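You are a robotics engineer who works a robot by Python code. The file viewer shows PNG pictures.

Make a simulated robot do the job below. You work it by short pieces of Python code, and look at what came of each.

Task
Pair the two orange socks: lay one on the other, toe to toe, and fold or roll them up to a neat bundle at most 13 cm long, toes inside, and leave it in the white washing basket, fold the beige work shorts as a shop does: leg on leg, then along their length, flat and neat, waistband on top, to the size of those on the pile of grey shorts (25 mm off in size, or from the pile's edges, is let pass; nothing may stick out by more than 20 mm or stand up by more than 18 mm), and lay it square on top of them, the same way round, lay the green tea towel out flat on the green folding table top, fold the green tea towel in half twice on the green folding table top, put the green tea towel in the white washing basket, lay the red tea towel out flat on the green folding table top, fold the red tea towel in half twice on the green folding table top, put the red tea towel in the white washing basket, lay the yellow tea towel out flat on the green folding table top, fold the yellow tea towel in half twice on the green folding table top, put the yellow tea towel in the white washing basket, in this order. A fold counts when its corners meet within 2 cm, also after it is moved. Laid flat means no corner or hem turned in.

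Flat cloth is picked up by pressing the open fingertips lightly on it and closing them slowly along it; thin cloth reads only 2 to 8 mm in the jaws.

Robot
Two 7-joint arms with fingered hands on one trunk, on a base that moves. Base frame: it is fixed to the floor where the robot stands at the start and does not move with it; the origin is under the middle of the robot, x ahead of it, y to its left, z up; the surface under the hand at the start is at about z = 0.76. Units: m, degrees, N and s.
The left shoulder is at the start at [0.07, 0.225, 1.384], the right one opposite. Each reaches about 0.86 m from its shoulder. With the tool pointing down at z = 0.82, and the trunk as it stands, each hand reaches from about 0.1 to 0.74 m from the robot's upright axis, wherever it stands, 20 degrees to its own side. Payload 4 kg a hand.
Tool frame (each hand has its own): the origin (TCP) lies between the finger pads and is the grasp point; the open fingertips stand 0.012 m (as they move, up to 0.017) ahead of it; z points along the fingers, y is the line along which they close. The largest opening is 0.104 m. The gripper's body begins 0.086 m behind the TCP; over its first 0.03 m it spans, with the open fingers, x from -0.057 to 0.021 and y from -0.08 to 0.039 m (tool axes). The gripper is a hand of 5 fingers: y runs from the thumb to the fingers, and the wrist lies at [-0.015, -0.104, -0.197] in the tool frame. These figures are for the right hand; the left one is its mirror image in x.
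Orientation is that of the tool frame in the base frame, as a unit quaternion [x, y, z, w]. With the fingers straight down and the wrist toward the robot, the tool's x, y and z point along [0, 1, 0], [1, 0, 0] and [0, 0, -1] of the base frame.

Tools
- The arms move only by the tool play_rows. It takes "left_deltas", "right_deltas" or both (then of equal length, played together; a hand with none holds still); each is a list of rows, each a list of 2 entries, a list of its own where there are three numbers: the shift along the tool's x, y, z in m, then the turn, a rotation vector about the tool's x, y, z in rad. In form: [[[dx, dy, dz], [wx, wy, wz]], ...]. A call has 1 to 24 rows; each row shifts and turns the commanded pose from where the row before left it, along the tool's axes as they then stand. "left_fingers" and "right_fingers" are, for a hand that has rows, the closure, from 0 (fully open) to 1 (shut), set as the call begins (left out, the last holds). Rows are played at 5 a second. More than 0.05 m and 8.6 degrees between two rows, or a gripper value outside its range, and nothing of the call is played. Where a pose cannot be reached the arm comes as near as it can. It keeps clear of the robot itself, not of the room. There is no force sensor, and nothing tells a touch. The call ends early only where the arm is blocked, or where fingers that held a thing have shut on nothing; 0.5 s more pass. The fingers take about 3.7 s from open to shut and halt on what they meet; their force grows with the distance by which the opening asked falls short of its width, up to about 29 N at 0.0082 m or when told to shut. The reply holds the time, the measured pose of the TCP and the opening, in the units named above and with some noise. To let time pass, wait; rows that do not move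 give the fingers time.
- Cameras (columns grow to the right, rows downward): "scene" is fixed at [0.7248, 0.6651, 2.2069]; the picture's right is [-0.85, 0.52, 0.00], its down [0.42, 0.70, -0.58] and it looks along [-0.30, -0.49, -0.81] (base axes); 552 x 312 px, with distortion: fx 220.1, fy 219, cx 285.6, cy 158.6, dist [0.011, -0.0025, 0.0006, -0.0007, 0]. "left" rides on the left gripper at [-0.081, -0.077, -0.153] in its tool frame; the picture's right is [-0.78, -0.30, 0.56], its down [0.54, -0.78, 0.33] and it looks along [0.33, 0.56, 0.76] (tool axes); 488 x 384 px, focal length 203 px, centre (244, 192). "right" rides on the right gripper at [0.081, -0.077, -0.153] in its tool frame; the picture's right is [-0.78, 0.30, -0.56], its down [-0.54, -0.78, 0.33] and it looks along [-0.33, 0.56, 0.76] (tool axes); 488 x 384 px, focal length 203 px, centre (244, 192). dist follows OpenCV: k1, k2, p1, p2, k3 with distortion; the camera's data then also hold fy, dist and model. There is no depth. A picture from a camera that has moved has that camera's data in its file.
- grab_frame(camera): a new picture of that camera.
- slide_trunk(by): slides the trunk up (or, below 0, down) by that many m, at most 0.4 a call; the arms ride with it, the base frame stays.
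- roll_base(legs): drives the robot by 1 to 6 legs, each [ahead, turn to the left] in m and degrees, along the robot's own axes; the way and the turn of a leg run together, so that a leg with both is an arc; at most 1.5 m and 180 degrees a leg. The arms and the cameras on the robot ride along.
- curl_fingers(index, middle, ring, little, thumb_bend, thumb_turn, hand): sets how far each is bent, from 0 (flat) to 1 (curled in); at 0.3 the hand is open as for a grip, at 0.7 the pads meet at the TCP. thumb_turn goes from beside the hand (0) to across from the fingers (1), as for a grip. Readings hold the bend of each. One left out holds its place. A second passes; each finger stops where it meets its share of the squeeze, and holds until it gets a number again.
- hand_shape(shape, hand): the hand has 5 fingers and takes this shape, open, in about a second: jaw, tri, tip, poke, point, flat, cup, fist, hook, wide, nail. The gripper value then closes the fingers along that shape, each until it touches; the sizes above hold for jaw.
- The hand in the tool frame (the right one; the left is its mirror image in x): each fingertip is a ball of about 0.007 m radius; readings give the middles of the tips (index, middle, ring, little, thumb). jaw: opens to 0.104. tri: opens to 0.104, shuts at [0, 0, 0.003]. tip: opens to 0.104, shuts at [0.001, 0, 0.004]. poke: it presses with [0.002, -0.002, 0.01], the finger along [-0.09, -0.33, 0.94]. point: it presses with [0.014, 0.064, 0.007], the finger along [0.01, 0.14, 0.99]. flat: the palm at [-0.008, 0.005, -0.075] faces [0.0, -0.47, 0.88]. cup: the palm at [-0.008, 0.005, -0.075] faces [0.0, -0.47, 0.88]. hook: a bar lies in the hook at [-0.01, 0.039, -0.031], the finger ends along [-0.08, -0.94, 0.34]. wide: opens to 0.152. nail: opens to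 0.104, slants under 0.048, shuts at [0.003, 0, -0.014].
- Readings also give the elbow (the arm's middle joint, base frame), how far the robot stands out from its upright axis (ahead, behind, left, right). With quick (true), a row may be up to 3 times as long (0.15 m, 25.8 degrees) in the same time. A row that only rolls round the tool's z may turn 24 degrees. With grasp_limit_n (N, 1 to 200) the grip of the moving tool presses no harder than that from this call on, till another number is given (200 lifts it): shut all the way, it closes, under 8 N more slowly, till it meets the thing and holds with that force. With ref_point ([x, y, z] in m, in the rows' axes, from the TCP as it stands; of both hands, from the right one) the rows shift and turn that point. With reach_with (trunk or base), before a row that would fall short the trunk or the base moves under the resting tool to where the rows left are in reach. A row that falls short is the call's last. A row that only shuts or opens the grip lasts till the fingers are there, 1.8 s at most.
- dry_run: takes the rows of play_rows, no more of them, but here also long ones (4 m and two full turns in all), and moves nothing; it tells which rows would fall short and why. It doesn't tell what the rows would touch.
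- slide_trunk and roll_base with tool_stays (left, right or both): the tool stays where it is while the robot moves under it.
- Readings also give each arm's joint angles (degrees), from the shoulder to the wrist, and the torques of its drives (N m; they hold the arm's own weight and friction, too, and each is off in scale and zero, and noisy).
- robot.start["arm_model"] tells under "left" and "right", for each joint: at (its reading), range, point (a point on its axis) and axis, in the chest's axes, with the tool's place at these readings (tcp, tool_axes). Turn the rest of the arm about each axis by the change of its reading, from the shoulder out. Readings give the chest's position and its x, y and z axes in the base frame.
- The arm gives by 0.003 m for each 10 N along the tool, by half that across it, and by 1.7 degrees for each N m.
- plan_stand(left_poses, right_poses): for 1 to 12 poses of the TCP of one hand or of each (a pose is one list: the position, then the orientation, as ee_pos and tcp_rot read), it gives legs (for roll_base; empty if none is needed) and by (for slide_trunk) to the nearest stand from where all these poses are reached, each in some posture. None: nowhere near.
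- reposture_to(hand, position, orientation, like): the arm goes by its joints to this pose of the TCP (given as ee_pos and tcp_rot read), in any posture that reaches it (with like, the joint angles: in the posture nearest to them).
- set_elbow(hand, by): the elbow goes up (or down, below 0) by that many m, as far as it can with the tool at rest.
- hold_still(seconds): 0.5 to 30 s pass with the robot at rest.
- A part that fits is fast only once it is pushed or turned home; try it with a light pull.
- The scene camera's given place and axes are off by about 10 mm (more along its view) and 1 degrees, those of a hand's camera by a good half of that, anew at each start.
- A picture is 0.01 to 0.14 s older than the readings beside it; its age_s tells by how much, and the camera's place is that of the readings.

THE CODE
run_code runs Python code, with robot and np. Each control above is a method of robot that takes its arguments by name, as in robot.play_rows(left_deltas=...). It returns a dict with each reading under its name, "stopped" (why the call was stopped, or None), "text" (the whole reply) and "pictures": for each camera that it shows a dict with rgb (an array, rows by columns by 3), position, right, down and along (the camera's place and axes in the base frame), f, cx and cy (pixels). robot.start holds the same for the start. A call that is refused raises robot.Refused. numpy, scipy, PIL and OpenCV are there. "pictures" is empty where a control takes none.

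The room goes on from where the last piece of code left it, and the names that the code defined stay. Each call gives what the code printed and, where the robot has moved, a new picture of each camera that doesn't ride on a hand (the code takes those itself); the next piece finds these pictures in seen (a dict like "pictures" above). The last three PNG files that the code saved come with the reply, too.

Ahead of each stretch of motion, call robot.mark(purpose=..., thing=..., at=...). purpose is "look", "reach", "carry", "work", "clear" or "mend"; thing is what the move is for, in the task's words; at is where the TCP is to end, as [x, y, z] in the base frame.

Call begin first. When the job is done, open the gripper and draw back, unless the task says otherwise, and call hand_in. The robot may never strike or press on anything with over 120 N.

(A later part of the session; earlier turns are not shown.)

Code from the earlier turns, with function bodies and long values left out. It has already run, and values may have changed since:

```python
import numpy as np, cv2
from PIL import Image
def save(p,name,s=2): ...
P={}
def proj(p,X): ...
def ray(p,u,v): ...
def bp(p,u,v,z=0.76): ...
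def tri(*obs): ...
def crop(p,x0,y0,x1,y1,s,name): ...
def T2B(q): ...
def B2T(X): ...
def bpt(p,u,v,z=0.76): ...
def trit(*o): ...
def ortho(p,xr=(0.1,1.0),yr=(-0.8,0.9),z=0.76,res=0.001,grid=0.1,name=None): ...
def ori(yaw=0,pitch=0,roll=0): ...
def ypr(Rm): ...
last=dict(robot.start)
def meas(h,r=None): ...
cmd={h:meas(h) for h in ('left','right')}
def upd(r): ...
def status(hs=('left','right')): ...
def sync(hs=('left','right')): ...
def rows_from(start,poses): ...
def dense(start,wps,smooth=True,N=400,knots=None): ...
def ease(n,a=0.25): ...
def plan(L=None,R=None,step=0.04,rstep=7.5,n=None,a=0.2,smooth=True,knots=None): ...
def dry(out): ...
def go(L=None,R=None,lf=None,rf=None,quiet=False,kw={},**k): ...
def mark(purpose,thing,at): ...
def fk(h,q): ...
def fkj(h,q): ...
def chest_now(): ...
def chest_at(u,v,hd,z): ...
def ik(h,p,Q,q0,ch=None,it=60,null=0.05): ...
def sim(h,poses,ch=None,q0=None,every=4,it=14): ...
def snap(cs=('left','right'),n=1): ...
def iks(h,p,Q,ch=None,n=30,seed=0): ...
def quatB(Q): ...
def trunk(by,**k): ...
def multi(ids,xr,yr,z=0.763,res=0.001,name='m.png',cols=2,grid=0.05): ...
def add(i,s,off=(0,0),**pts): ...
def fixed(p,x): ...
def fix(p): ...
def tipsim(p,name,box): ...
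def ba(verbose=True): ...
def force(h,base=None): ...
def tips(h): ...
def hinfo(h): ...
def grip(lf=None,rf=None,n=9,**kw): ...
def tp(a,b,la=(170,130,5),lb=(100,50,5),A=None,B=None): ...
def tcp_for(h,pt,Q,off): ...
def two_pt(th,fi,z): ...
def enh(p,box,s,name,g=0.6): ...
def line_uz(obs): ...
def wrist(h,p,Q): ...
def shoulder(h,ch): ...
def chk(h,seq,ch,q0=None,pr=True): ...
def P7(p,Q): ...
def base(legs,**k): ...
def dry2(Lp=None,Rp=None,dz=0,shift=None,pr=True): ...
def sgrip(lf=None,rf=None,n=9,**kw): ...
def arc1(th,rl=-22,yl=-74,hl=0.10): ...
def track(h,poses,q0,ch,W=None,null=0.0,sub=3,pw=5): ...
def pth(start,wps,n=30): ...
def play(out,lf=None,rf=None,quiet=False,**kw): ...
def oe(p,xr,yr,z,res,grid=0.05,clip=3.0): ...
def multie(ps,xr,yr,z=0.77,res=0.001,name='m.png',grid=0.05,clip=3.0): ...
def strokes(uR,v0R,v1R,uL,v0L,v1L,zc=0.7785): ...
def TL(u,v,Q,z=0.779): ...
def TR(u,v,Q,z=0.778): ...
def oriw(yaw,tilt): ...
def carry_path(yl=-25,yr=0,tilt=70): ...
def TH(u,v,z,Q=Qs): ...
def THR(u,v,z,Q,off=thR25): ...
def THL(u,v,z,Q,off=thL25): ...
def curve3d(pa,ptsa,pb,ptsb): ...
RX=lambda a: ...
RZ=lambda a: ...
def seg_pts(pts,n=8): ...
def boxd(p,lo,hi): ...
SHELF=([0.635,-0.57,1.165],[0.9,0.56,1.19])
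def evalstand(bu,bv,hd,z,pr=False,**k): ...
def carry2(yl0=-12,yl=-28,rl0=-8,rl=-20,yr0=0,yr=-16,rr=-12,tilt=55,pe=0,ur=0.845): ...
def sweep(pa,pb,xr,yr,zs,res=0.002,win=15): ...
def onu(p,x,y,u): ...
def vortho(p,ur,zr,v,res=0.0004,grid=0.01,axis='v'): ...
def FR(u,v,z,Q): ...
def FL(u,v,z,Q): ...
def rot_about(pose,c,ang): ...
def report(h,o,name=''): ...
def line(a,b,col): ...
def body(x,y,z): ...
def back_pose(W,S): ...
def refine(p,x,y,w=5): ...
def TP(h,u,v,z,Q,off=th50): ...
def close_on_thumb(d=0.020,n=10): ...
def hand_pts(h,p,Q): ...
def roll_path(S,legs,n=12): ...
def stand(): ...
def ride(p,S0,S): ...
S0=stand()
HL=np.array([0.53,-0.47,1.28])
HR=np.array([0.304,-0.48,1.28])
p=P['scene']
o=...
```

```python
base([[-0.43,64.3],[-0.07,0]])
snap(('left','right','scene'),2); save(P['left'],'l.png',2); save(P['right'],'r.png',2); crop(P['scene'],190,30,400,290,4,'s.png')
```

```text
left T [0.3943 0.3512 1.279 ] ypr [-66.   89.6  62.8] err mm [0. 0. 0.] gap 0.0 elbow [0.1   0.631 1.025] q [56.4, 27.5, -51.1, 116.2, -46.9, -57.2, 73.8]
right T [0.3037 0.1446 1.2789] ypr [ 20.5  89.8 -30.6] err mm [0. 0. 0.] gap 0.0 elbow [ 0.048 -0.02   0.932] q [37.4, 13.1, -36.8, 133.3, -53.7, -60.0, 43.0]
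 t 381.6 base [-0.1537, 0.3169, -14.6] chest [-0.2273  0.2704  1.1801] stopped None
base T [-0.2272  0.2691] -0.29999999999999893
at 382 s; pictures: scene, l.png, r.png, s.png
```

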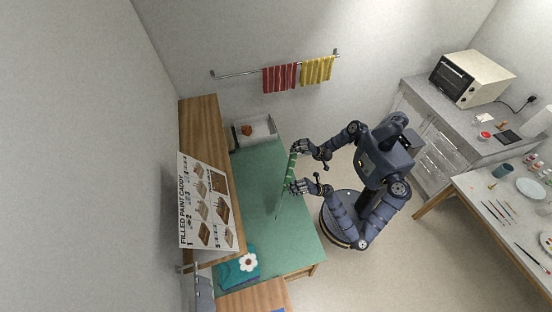

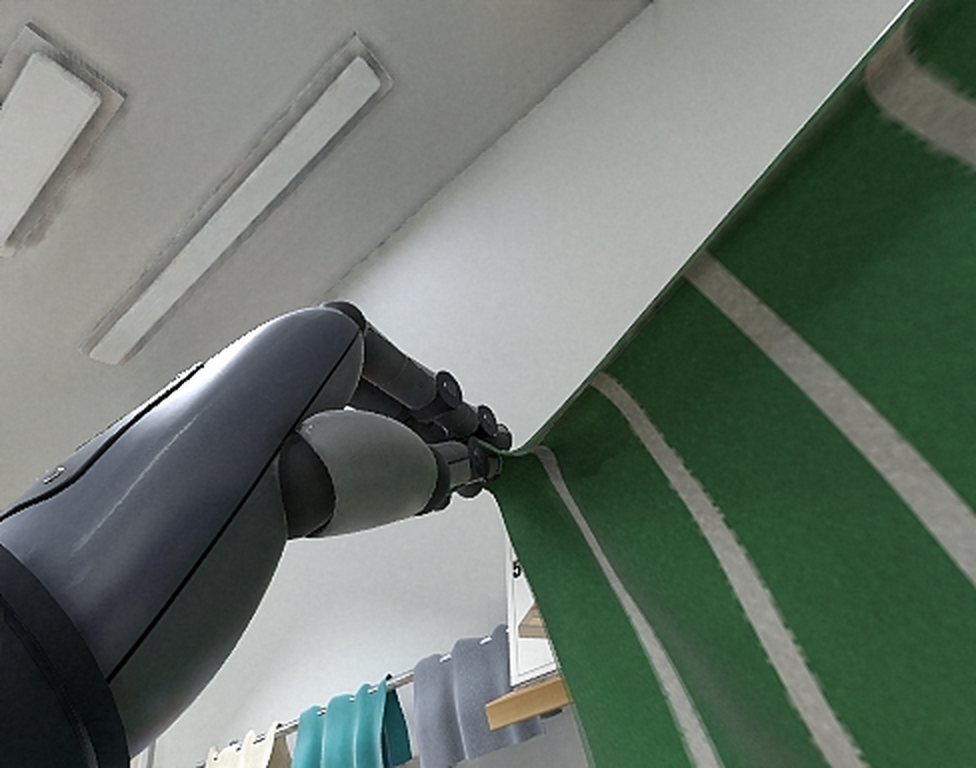

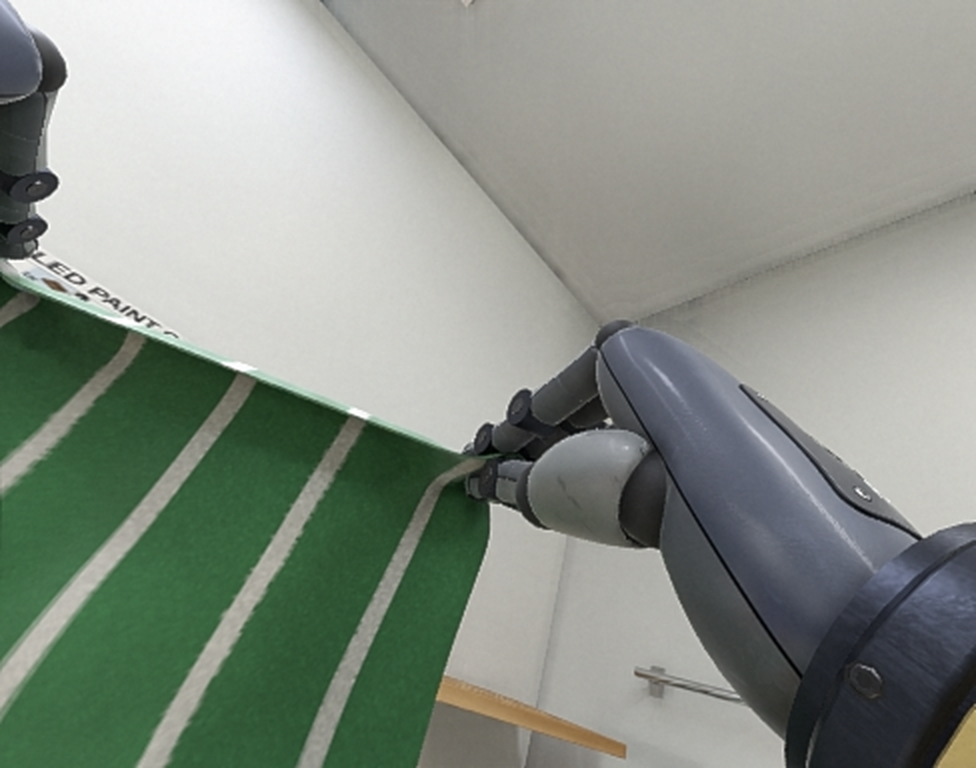

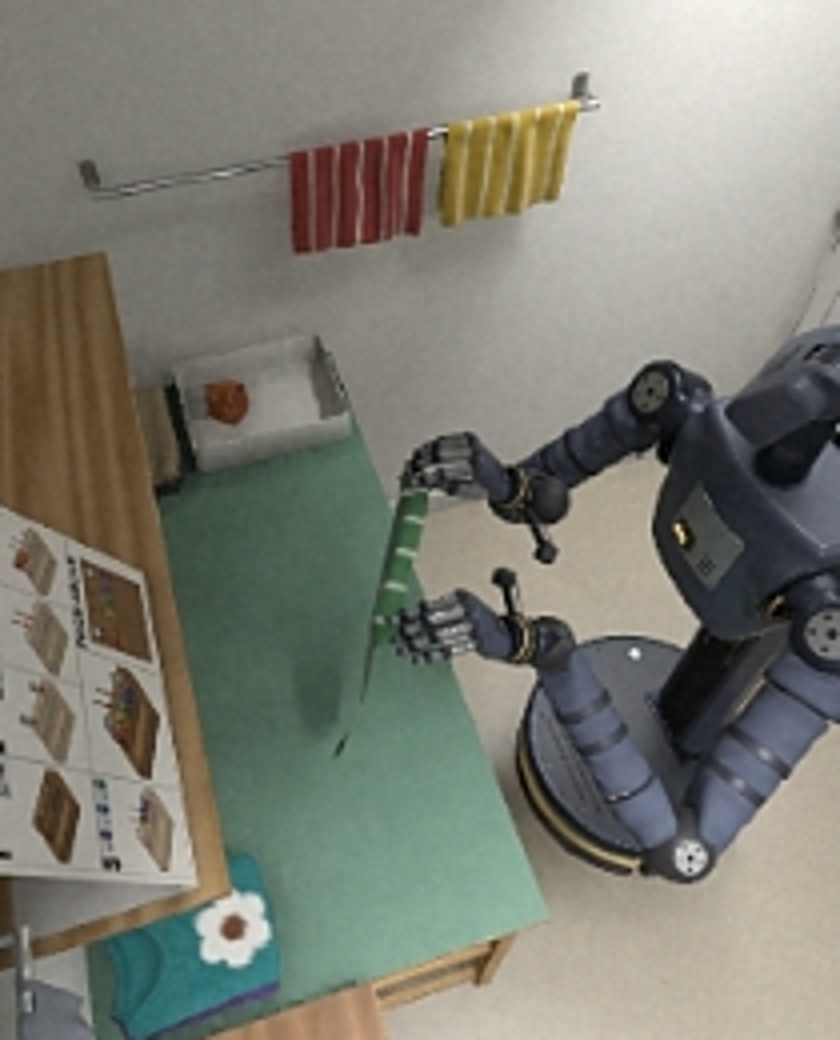

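```python
def lay_plan(vc,sp,u_end=0.688,ub=0.145,pend=-24):
    S=stand(); d=ub-S[0]; u1=S[0]+0.42
    WL=[([max(u1+0.015,0.5*(u1+cmd['left'][0][0])-0.05),vc+sp/2+0.02,1.225],ori(-5,68,0)),([u1,vc+sp/2,1.12],ori(-5,45,0)),([u1,vc+sp/2,0.925],ori(-5,12,0))]
    WR=[([max(u1+0.005,0.5*(u1+cmd['right'][0][0])-0.05),vc-sp/2+0.02,1.225],ori(0,68,0)),([u1,vc-sp/2,1.12],ori(3,45,0)),([u1,vc-sp/2,0.925],ori(5,12,0))]
    return WL,WR,d
vc,sp=0.17,0.227
WL,WR,d=lay_plan(vc,sp); print(WL[0][0],WR[0][0],d)
o=plan(L=WL,R=WR,step=0.03,rstep=7); print(len(o['left']),[round(np.linalg.norm(a[0]-b[0]),3) for a,b in zip(o['left'],o['right'])])
print([(a[0][0].round(2),a[0][2].round(2)) for a in o['left']])
S=stand(); ch1=chest_at(S[0]+d,S[1],S[2],1.18)
for h,W in (('left',WL),('right',WR)):
    t=track(h,o[h],last[h+'_joint angles'],chest_now()); report(h,t,'lower')
    st=(np.array(W[-1][0])+[d,0,0],W[-1][1]); yw=-5 if h=='left' else 5
    pp=pth(st,[([0.65,st[0][1],0.84],ori(yw,-10,0)),([0.688,st[0][1],0.777],ori(yw,-24,0))],15)
    report(h,track(h,pp,t[-1][0],ch1),'lay')
dry2(o['left'],o['right'])
```

```text
[np.float64(0.24346975703692747), 0.30350000000000005, 1.225] [np.float64(0.19817827750834255), 0.07650000000000001, 1.225] 0.37233900061933123
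22 [np.float64(0.226), np.float64(0.228), np.float64(0.231), np.float64(0.235), np.float64(0.239), np.float64(0.241), np.float64(0.24), np.float64(0.237), np.float64(0.234), np.float64(0.232), np.float64(0.23), np.float64(0.228), np.float64(0.227), np.float64(0.227), np.float64(0.227), np.float64(0.227), np.float64(0.227), np.float64(0.227), np.float64(0.227), np.float64(0.227), np.float64(0.227), np.float64(0.227)]
[(np.float64(0.39), np.float64(1.28)), (np.float64(0.38), np.float64(1.28)), (np.float64(0.36), np.float64(1.28)), (np.float64(0.34), np.float64(1.27)), (np.float64(0.31), np.float64(1.26)), (np.float64(0.28), np.float64(1.25)), (np.float64(0.26), np.float64(1.24)), (np.float64(0.25), np.float64(1.23)), (np.float64(0.23), np.float64(1.21)), (np.float64(0.22), np.float64(1.19)), (np.float64(0.2), np.float64(1.17)), (np.float64(0.2), np.float64(1.14)), (np.float64(0.19), np.float64(1.12)), (np.float64(0.19), np.float64(1.09)), (np.float64(0.19), np.float64(1.06)), (np.float64(0.19), np.float64(1.04)), (np.float64(0.19), np.float64(1.01)), (np.float64(0.19), np.float64(0.98)), (np.float64(0.19), np.float64(0.96)), (np.float64(0.19), np.float64(0.94)), (np.float64(0.19), np.float64(0.93)), (np.float64(0.19), np.float64(0.92))]
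   lower l err 0.018 mg 1(j4) q_end [24, 9, -53, 134, -13, -108, 44] elb [-0.01  0.53  0.89] wr [0.05 0.31 1.1 ] | tow 0.891 shelf 0.442 bask 0.766 zmin 0.89
   lay l err 0.000 mg 8(j6) q_end [38, -1, -36, 76, 15, -96, 31] elb [0.43 0.48 0.93] wr [0.67 0.3  1.  ] | tow 0.890 shelf 0.124 bask 0.708 zmin 0.89
   lower r err 0.175 mg 1(j4) q_end [2, 31, -9, 143, 17, -90, 27] elb [-0.13 -0.12  0.9 ] wr [0.06 0.03 1.09] | tow 0.486 shelf 0.533 bask 0.397 zmin 0.90
   lay r err 0.000 mg 2(j4) q_end [31, 19, -23, 86, 26, -95, 15] elb [ 0.39 -0.06  0.92] wr [0.67 0.04 1.  ] | tow 0.503 shelf 0.124 bask 0.269 zmin 0.90
   left hand would fall short: row 9, 10, 11 (row 9: joint 4 at its end (1 is at the shoulder); short by 0.01 m and 2.0 degrees; another posture of the arm reaches the last pose; with reach_with the robot looks for a place from which the rows are in reach)
   right hand would fall short: row 4, 5, 6, 7, 8, 9 (row 4: joint 4 at its end (1 is at the shoulder); short by 0.018 m and 3.0 degrees; the last pose is in reach with the trunk moved by 0.05 m; with reach_with the robot looks for a place from which the rows are
at 385 s; pictures: scene
```

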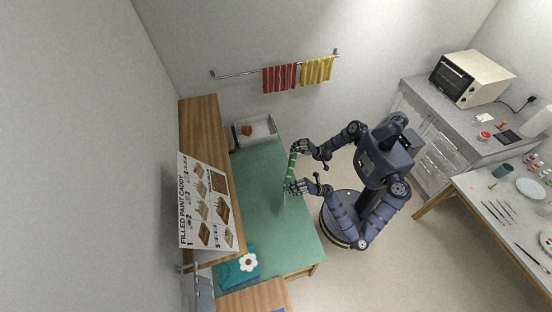

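```python
def Wp(S,a,l,z): return RZ(S[2])@np.array([a,l,z])+[S[0],S[1],0]
def Wo(S,yaw=0,pitch=0,roll=0): return ori(S[2]+yaw,pitch,roll)
def toW(S,p): return RZ(-S[2])@(np.array(p)-[S[0],S[1],0])
def WP(S,a,l,z,yaw=0,pitch=0,roll=0): return (Wp(S,a,l,z),Wo(S,yaw,pitch,roll))
S=stand(); print(toW(S,cmd['left'][0]),toW(S,cmd['right'][0]))
def lower_wps(S,sp):
    return ([WP(S,0.535,sp/2,1.235,-5,65,0),WP(S,0.50,sp/2,1.12,-3,45,0),WP(S,0.48,sp/2,0.90,-3,15,0)],
            [WP(S,0.515,-sp/2,1.235,-3,65,0),WP(S,0.50,-sp/2,1.12,2,45,0),WP(S,0.48,-sp/2,0.90,3,15,0)])
def laydown_wps(S,sp,a=0.585):
    return ([WP(S,a-0.04,sp/2,0.835,-3,-6,0),WP(S,a,sp/2,0.778,-3,-20,0)],[WP(S,a-0.04,-sp/2,0.835,3,-6,0),WP(S,a,-sp/2,0.778,3,-20,0)])
WL,WR=lower_wps(S,sp)
o=plan(L=WL,R=WR,step=0.03,rstep=7); print(len(o['left']),[round(float(np.linalg.norm(a[0]-b[0])),3) for a,b in zip(o['left'],o['right'])])
L2,R2=laydown_wps(S,sp)
for h,W,W2 in (('left',WL,L2),('right',WR,R2)):
    t=track(h,o[h],last[h+'_joint angles'],chest_now()); report(h,t,'lower')
    report(h,track(h,pth(W[-1],W2,15),t[-1][0],chest_now()),'lay')
dry2(o['left']+L2,o['right']+R2)
```

```text
[0.621  0.0854 1.279 ] [ 0.532  -0.1218  1.2789]
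24 [0.225, 0.225, 0.225, 0.225, 0.226, 0.227, 0.228, 0.228, 0.227, 0.227, 0.227, 0.227, 0.227, 0.227, 0.227, 0.227, 0.227, 0.227, 0.227, 0.227, 0.227, 0.227, 0.227, 0.227]
   lower l err 0.009 mg 1(j4) q_end [34, 37, -55, 132, 5, -89, 61] elb [0.01 0.68 0.96] wr [0.1  0.4  1.06] | tow 0.964 shelf 0.440 bask 0.832 zmin 0.96
   lay l err 0.000 mg 15(j4) q_end [48, 20, -53, 77, 37, -83, 38] elb [0.09 0.59 0.98] wr [0.33 0.4  1.  ] | tow 0.985 shelf 0.348 bask 0.796 zmin 0.96
   lower r err 0.008 mg 1(j4) q_end [11, 14, -28, 132, -7, -89, 28] elb [-0.08 -0.03  0.87] wr [0.1  0.13 1.06] | tow 0.587 shelf 0.530 bask 0.426 zmin 0.87
   lay r err 0.000 mg 15(j4) q_end [35, 4, -23, 77, 11, -92, 19] elb [0.05 0.03 0.92] wr [0.33 0.14 1.  ] | tow 0.597 shelf 0.350 bask 0.465 zmin 0.87
   left hand would fall short: row 11, 12 (row 11: joint 4 at its end (1 is at the shoulder); short by 0.01 m and 1.0 degrees; another posture of the arm reaches the last pose; with reach_with the robot looks for a place from which the rows are in reach)
at 387 s; pictures: scene
```

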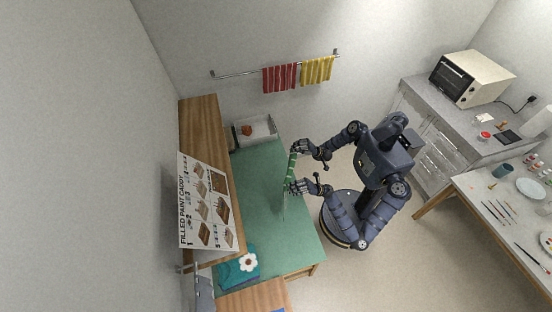

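```python
def lower_wps(S,sp):
    return ([WP(S,0.55,sp/2,1.235,-5,62,0),WP(S,0.53,sp/2,1.12,-3,40,0),WP(S,0.48,sp/2,0.90,-3,15,0)],
            [WP(S,0.535,-sp/2,1.235,-3,62,0),WP(S,0.53,-sp/2,1.12,2,40,0),WP(S,0.48,-sp/2,0.90,3,15,0)])
WL,WR=lower_wps(S,sp); o=plan(L=WL,R=WR,step=0.03,rstep=7)
for h in o: report(h,track(h,o[h],last[h+'_joint angles'],chest_now()),'lower')
if dry2(o['left'],o['right']):
    base([[-0.115,-8.7]]); S=stand(); print(S)
    WL,WR=lower_wps(S,sp); o=plan(L=WL,R=WR,step=0.03,rstep=7); print([(float(a[0][0].round(2)),float(a[0][2].round(2))) for a in o['left']])
    play(o); snap(('left','right','scene'),2); save(P['left'],'l.png',2); save(P['right'],'r.png',2); crop(P['scene'],190,30,400,290,4,'s.png')
```

```text
lower l err 0.000 mg 6(j4) q_end [35, 38, -56, 132, 6, -89, 62] elb [0.01 0.68 0.96] wr [0.1  0.4  1.06] | tow 0.964 shelf 0.440 bask 0.832 zmin 0.96
   lower r err 0.000 mg 6(j4) q_end [11, 13, -28, 132, -7, -88, 28] elb [-0.08 -0.02  0.87] wr [0.1  0.13 1.06] | tow 0.587 shelf 0.529 bask 0.426 zmin 0.87
   every row is in reach
left T [0.2845 0.267  1.279 ] ypr [-80.5  89.6  69. ] err mm [0. 0. 0.] gap 0.0 elbow [0.036 0.587 1.024] q [56.4, 27.4, -51.1, 116.2, -47.0, -57.3, 73.8]
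right T [0.1644 0.0762 1.2792] ypr [ -2.1  89.8 -16.4] err mm [0. 0. 0.] gap 0.0 elbow [-0.112 -0.049  0.932] q [37.3, 13.2, -36.8, 133.2, -53.6, -59.9, 43.1]
 t 388.7 base [-0.2642, 0.3538, -23.2] chest [-0.3422  0.2795  1.1801] stopped None
base T [-0.3434  0.2776] -8.899999999999999
[-0.3422  0.2795 -8.9708]
[(0.28, 1.28), (0.28, 1.28), (0.27, 1.28), (0.26, 1.27), (0.25, 1.27), (0.24, 1.26), (0.23, 1.25), (0.22, 1.24), (0.21, 1.22), (0.21, 1.2), (0.21, 1.17), (0.2, 1.14), (0.2, 1.11), (0.19, 1.08), (0.19, 1.06), (0.18, 1.03), (0.17, 1.0), (0.17, 0.98), (0.16, 0.95), (0.16, 0.93), (0.15, 0.91), (0.15, 0.9), (0.15, 0.9)]
left T [0.1494 0.3167 0.9009] ypr [-12.2  15.2   0.2] err mm [-0.2 -0.1  0.9] gap 0.0 elbow [-0.048  0.653  0.965] q [34.8, 38.0, -56.4, 131.9, 5.5, -88.7, 62.0]
right T [0.1141 0.0925 0.9005] ypr [-5.9 15.   0.2] err mm [-0.1 -0.   0.5] gap 0.0 elbow [-0.235 -0.057  0.876] q [13.2, 17.8, -31.1, 131.8, -4.8, -88.7, 33.0]
 t 393.9 base [-0.2642, 0.3538, -23.2] chest [-0.3431  0.2797  1.181 ] stopped None
at 394 s; pictures: scene, l.png, r.png, s.png
```

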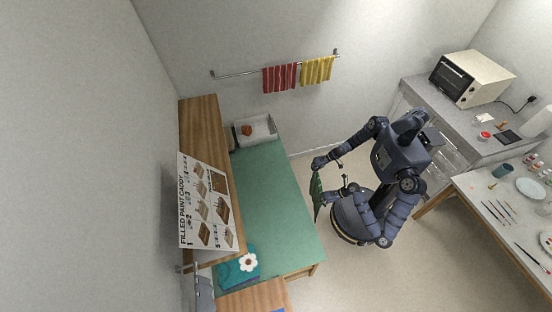

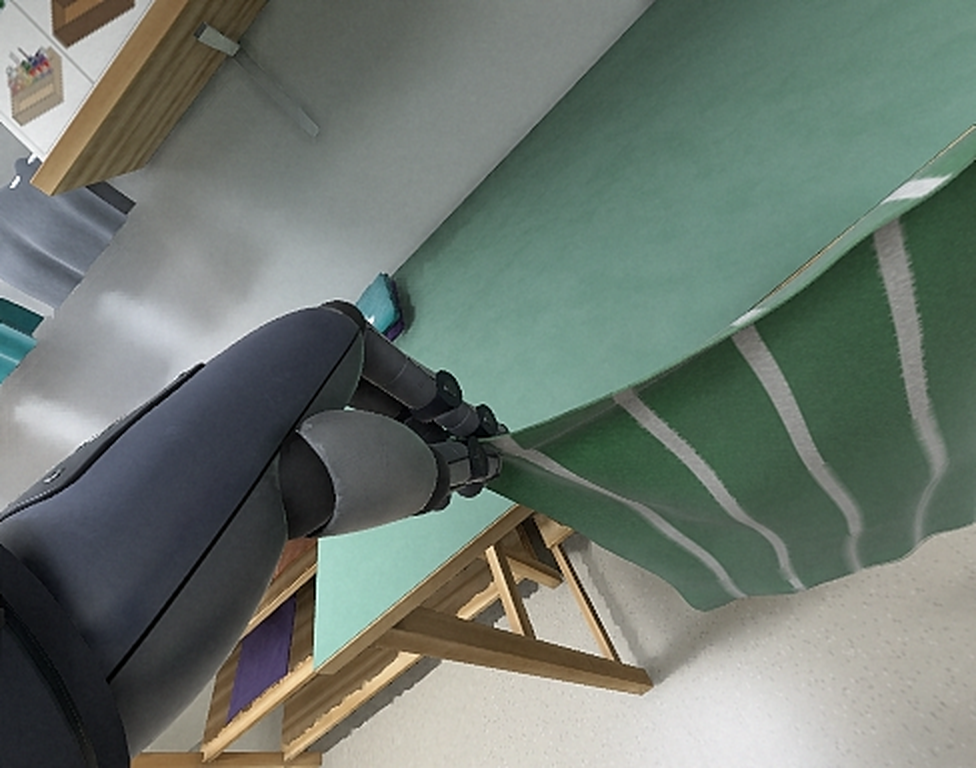

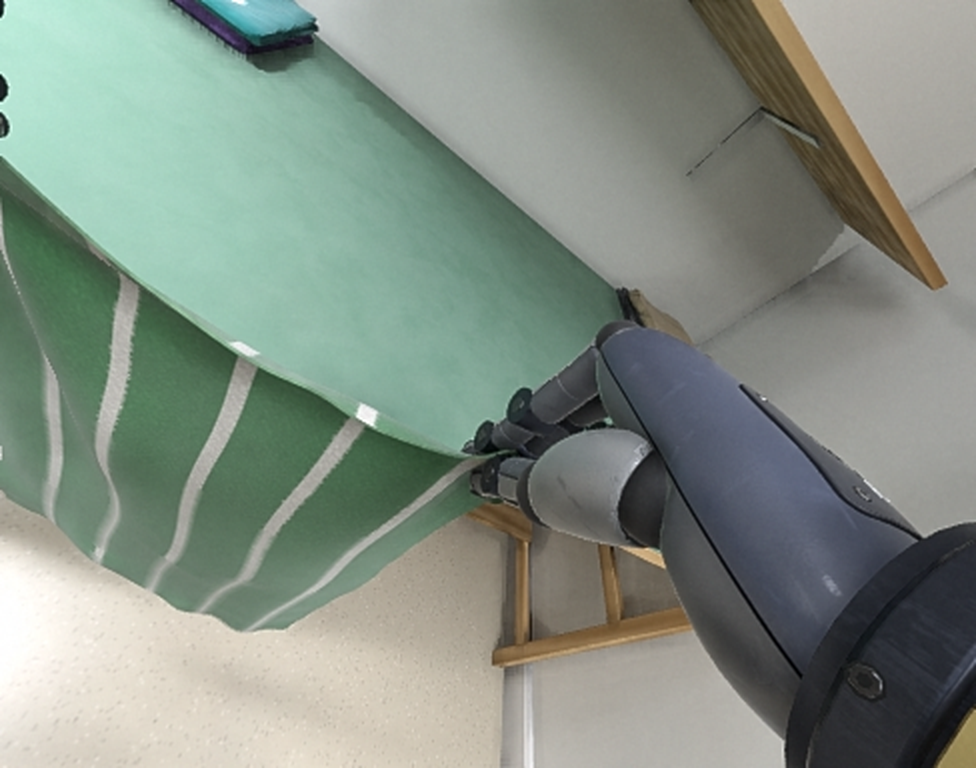

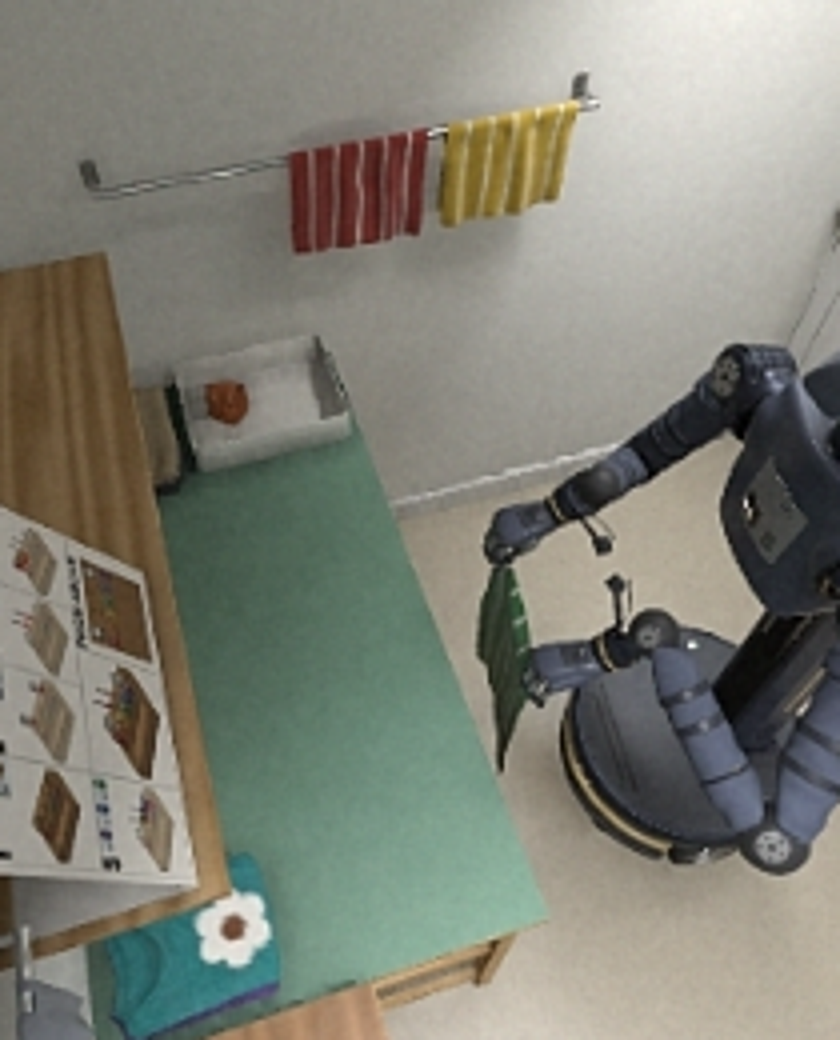

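```python
l,r=P['left'],P['right']
print('s3',trit((l,371,160),(r,121.5,174.5)),'s4',trit((l,460,93),(r,183.5,207)))
print('bottom',trit((l,427,286),(r,76.5,295)),trit((l,398,295),(r,49,281)),trit((l,459,272),(r,100,306)))
base([[0.465,0]]); S=stand(); print(S)
snap(('left','right','scene'),2); save(P['left'],'l.png',2); save(P['right'],'r.png',2); crop(P['scene'],190,30,400,290,4,'s.png')
```

```text
s3 (array([0.1312, 0.2035, 0.8855]), [0.002, 0.002]) s4 (array([0.1138, 0.154 , 0.904 ]), [0.0015, 0.0015])
bottom (array([0.1482, 0.1876, 0.4151]), [0.003, 0.003]) (array([0.1563, 0.2454, 0.4409]), [0.0037, 0.0037]) (array([0.1254, 0.1392, 0.4825]), [0.0039, 0.0039])
left T [0.6084 0.2428 0.9009] ypr [-12.5  15.2   0.2] err mm [0. 0. 0.] gap 0.0 elbow [0.412 0.58  0.965] q [34.7, 38.0, -56.3, 131.9, 5.5, -88.6, 62.0]
right T [0.5724 0.0187 0.9005] ypr [-6.1 15.1  0.2] err mm [0. 0. 0.] gap 0.0 elbow [ 0.222 -0.13   0.876] q [13.2, 17.8, -31.1, 131.8, -4.8, -88.7, 33.0]
 t 398.5 base [0.1634, 0.1728, -23.8] chest [0.1155 0.2072 1.181 ] stopped None
base T [0.1157 0.2078] -9.5
[ 0.1155  0.2072 -9.1657]
at 398 s; pictures: scene, l.png, r.png, s.png
```

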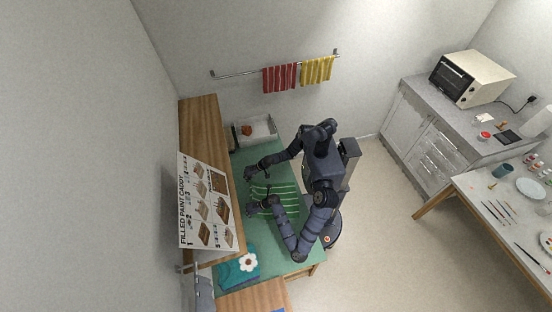

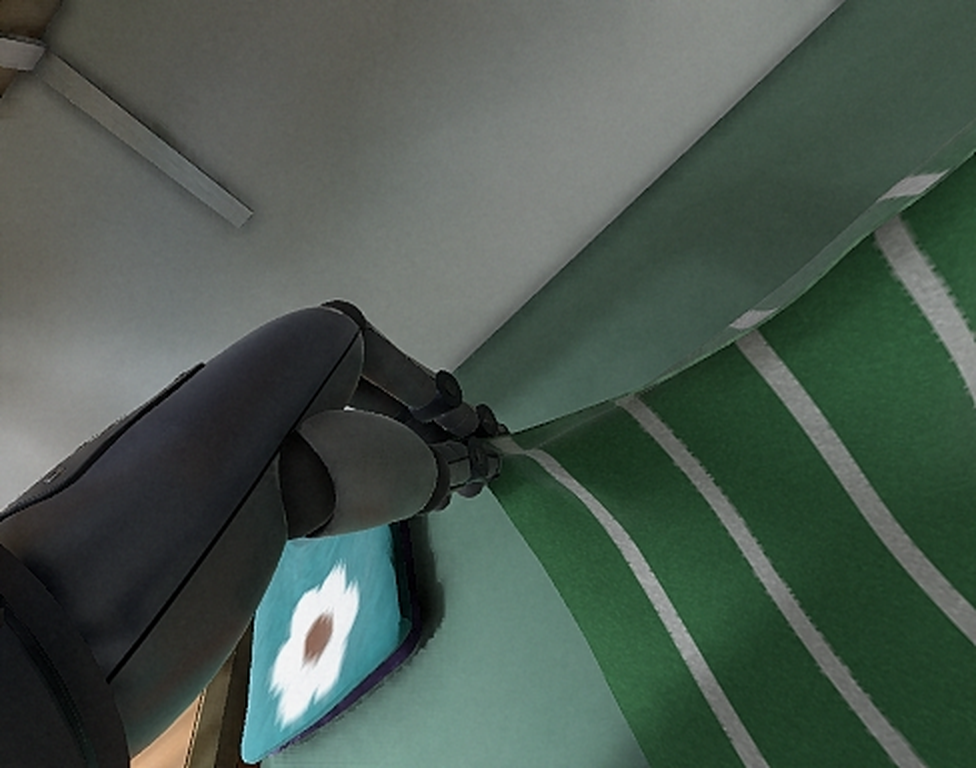

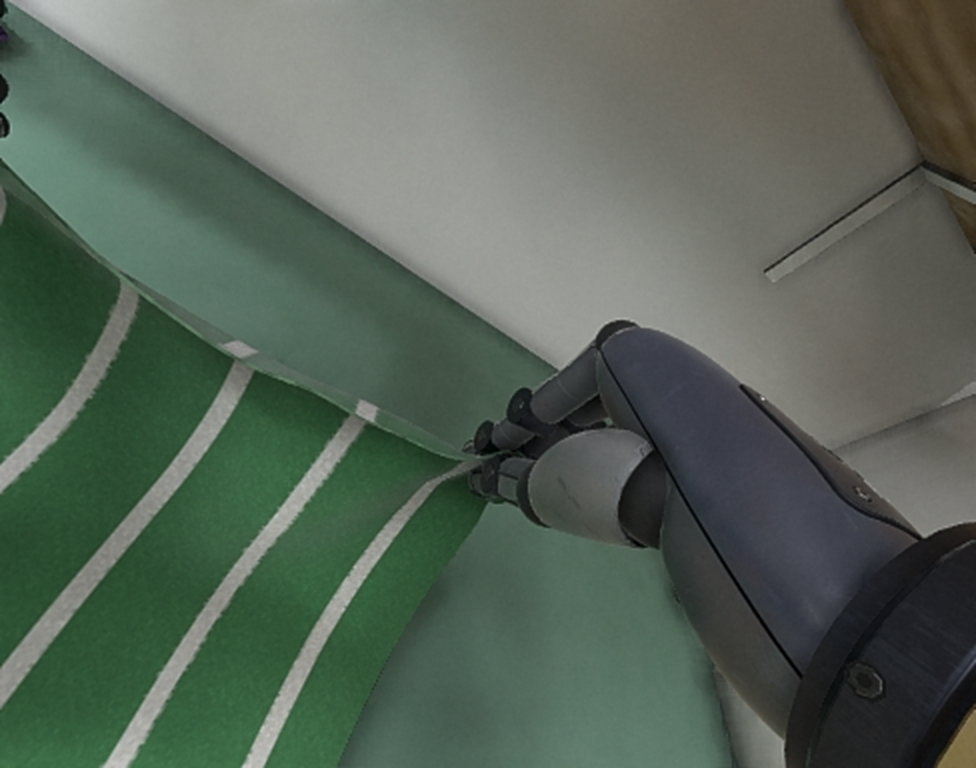

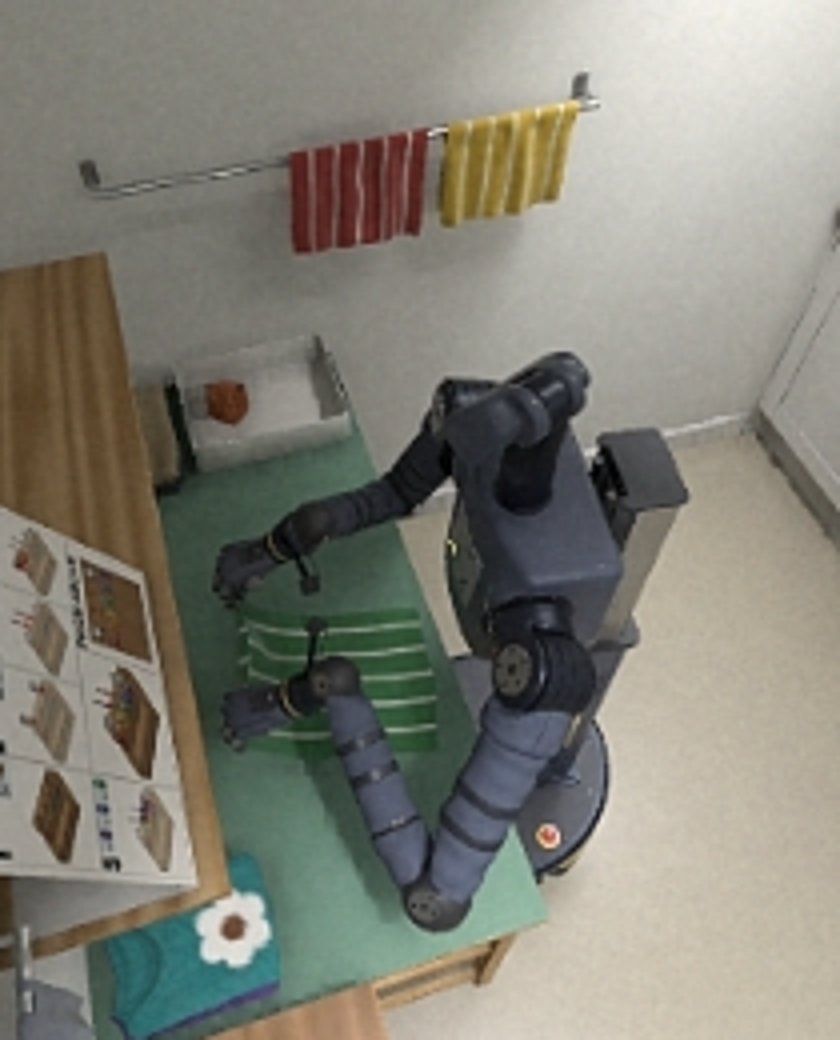

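```python
def orthoW(p,S,ar,lr,z=0.763,res=0.001,grid=0.05,clip=2.0,g=0.7):
    as_=np.arange(ar[1],ar[0],-res); ls=np.arange(lr[1],lr[0],-res); A,L=np.meshgrid(as_,ls,indexing='ij')
    X=np.stack([A,L,np.full_like(A,z)],-1)@RZ(S[2]).T+[S[0],S[1],0]
    uv=np.nan_to_num(proj(p,T2B(X)),nan=-100).astype(np.float32)
    im=cv2.remap(np.ascontiguousarray(p['rgb']),uv[...,0]-0.5,uv[...,1]-0.5,cv2.INTER_CUBIC); im=((im/255.)**g*255).astype(np.uint8)
    if clip:
        lab=cv2.cvtColor(im,cv2.COLOR_RGB2LAB); lab[...,0]=cv2.createCLAHE(clip,(2,2)).apply(lab[...,0]); im=cv2.cvtColor(lab,cv2.COLOR_LAB2RGB)
    if not grid: return im
    ov=im.copy(); ga=np.arange(np.ceil(ar[0]/grid-1e-6)*grid,ar[1]+1e-6,grid); gl=np.arange(np.ceil(lr[0]/grid-1e-6)*grid,lr[1]+1e-6,grid)
    for a in ga: r_=int(round((ar[1]-a)/res)); cv2.line(ov,(0,r_),(im.shape[1],r_),(255,255,0),1)
    for l_ in gl: c=int(round((lr[1]-l_)/res)); cv2.line(ov,(c,0),(c,im.shape[0]),(255,255,0),1)
    im=cv2.addWeighted(im,0.72,ov,0.28,0)
    for a in ga: cv2.putText(im,'%.2f'%a,(2,int(round((ar[1]-a)/res))-2),0,0.45,(255,0,255),1)
    for l_ in gl: cv2.putText(im,'%.2f'%l_,(int(round((lr[1]-l_)/res))+2,14),0,0.45,(255,0,255),1)
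    cv2.putText(im,'#%d %s'%(p['id'],p['cam']),(45,34),0,0.5,(255,0,0),2)
    return im
def mW(ps,S,ar,lr,z=0.763,res=0.001,name='m.png',**k): Image.fromarray(np.hstack([orthoW(p,S,ar,lr,z,res,**k) for p in ps])).save(name)
def bW(p,S,x,y,z=0.763): return toW(S,bpt(p,x,y,z))
sp=0.235
L2,R2=laydown_wps(S,sp)
o=plan(L=L2,R=R2,step=0.016,rstep=5)
if dry2(o['left'],o['right']):
    play(o); snap(('left','right','scene'),3); save(P['left'],'l.png',2); save(P['right'],'r.png',2)
    mW([P['scene'],P['left'],P['right']],S,(0.10,0.68),(-0.2,0.2),res=0.0008)
```

```text
every row is in reach
left T [0.712  0.2294 0.778 ] ypr [-12.3 -20.    0. ] err mm [ 0.3 -0.7  0. ] gap 0.0 elbow [0.475 0.479 0.979] q [48.1, 20.5, -53.4, 77.0, 37.3, -82.8, 38.0]
right T [ 0.6741 -0.0018  0.7782] ypr [ -6.4 -20.   -0.2] err mm [-0.2  0.1  0.2] gap 0.0 elbow [ 0.357 -0.123  0.942] q [39.9, 12.8, -36.6, 77.2, 23.9, -88.9, 28.4]
 t 401.8 base [0.1634, 0.1728, -23.8] chest [0.1158 0.2071 1.1806] stopped None
at 402 s; pictures: scene, l.png, r.png, m.png
```

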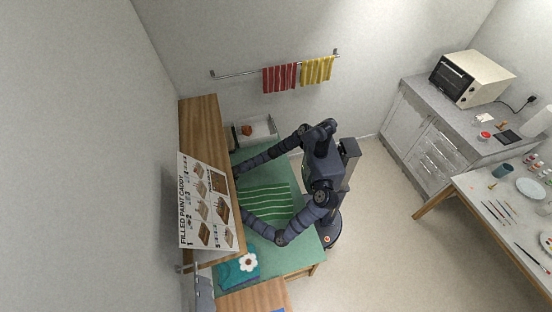

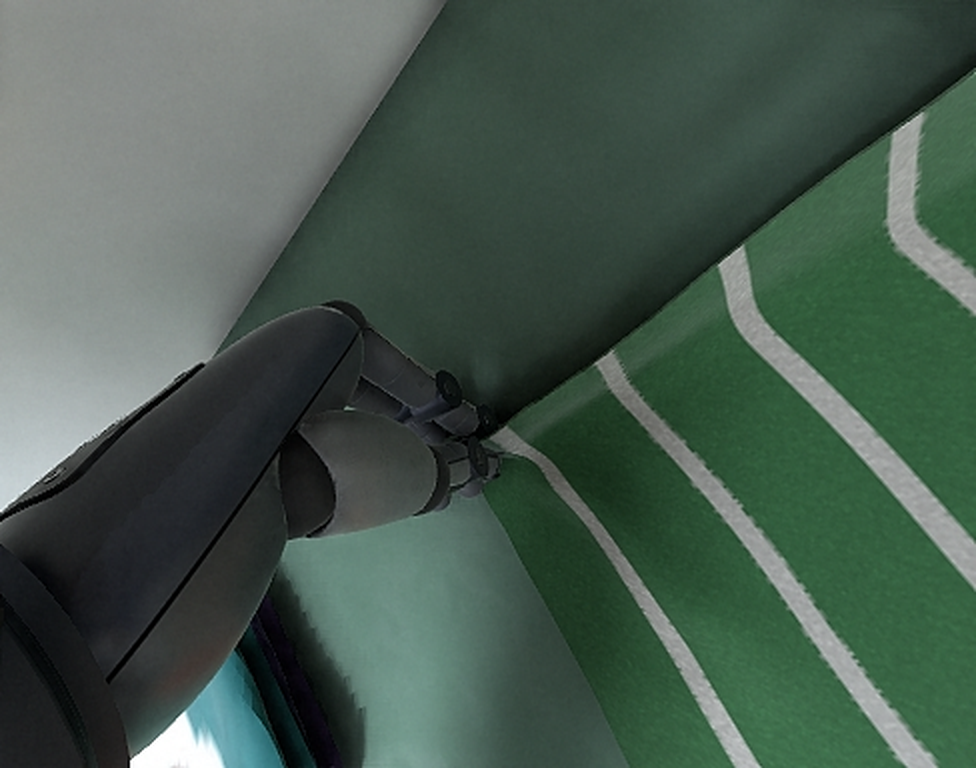

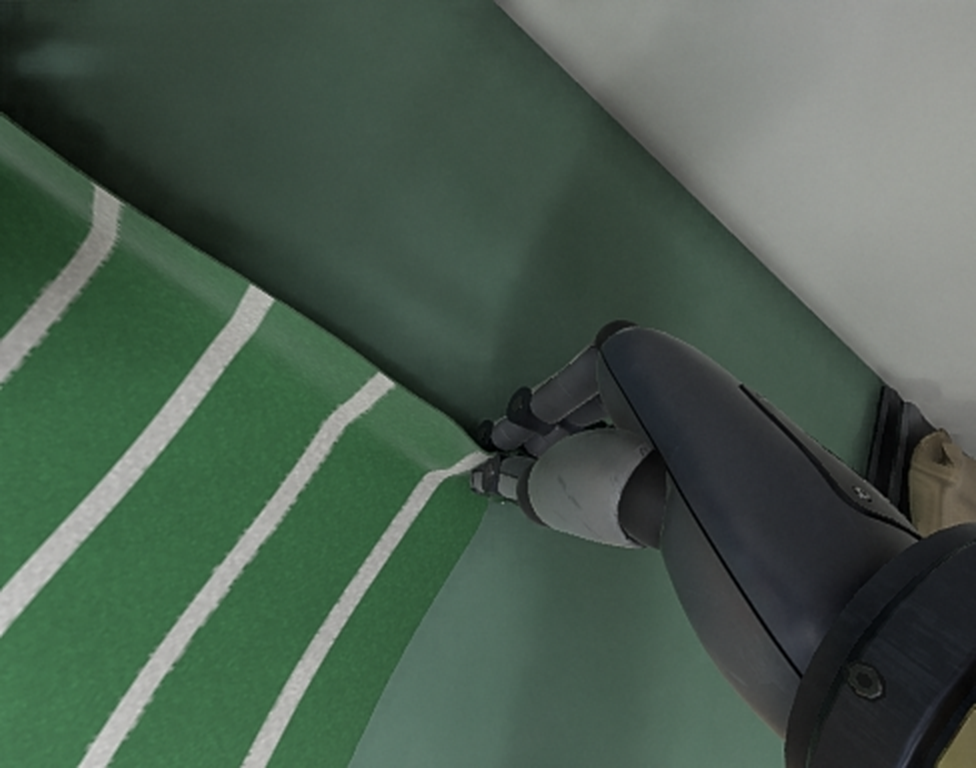

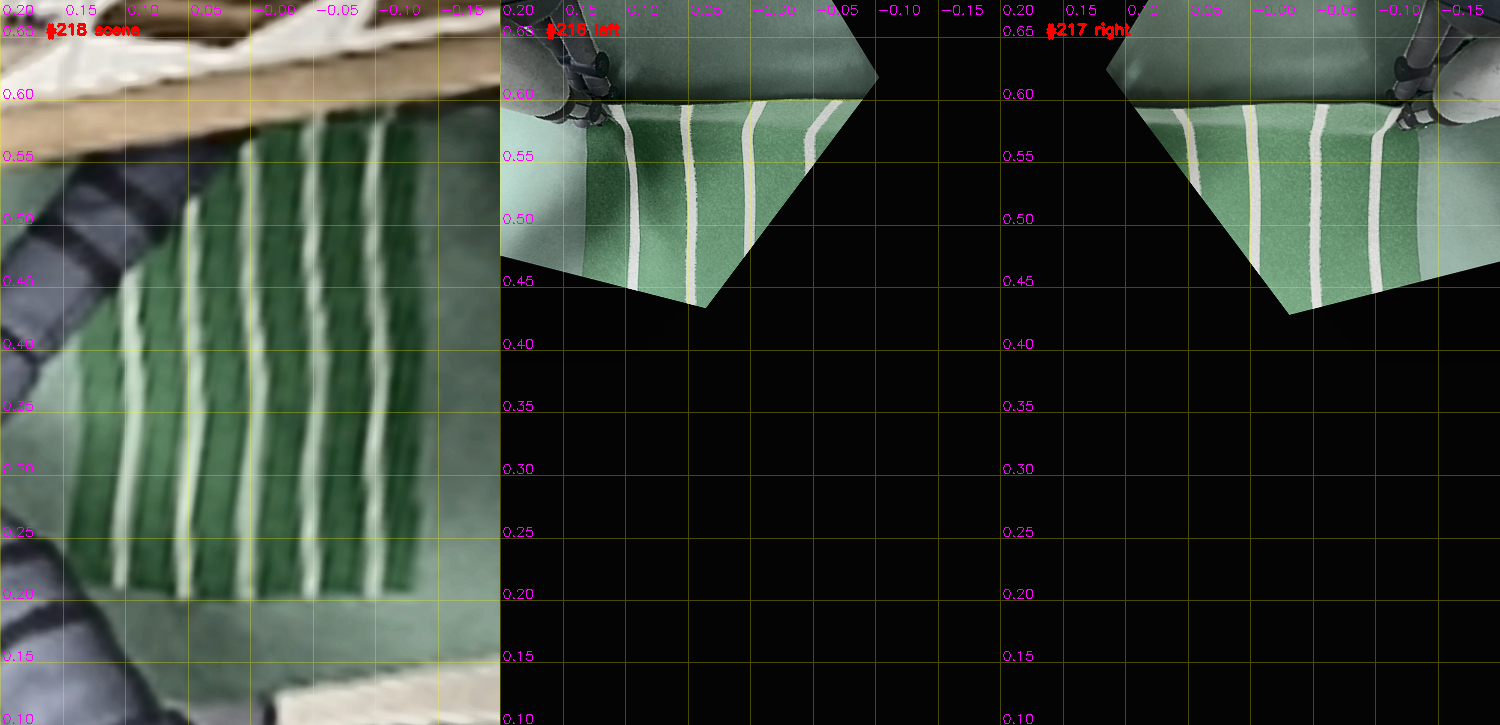

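```python
mark('clear','green tea towel',Wp(S,0.45,-0.11,0.87))
o=plan(L=[WP(S,0.603,sp/2,0.782,-3,-14,0)],R=[WP(S,0.603,-sp/2,0.782,3,-14,0)],n=6)
try: play(o,lf=0.62,rf=0.62,quiet=True)
except RuntimeError as e: print(e)
try: go(L=[WP(S,0.612,0.118,0.805,-3,-8,0),WP(S,0.56,0.115,0.86,-3,0,0),WP(S,0.45,0.115,0.88,-3,5,0)],R=[WP(S,0.612,-0.118,0.805,3,-8,0),WP(S,0.56,-0.115,0.86,3,0,0),WP(S,0.45,-0.115,0.88,3,5,0)],step=0.025)
except RuntimeError as e: print(e)
snap(('left','right','scene'),3); save(P['left'],'l.png',2); save(P['right'],'r.png',2)
mW([P['scene'],P['left'],P['right']],S,(0.15,0.68),(-0.2,0.2),res=0.0008)
```

```text
left T [0.5785 0.2492 0.8797] ypr [-12.    4.7  -0.1] err mm [ 0.4  0.1 -0.3] gap 0.0406 elbow [0.413 0.578 0.964] q [34.8, 37.6, -55.5, 132.0, 15.0, -94.2, 61.9]
right T [0.5412 0.0224 0.8807] ypr [-6.1  4.9 -0. ] err mm [-0.2  0.3  0.7] gap 0.0392 elbow [ 0.245 -0.176  0.903] q [20.1, 25.9, -38.9, 132.2, 6.2, -97.7, 44.1]
 t 406.5 base [0.1634, 0.1728, -23.8] chest [0.116  0.2072 1.1811] stopped None
at 406 s; pictures: scene, l.png, r.png, m.png
```

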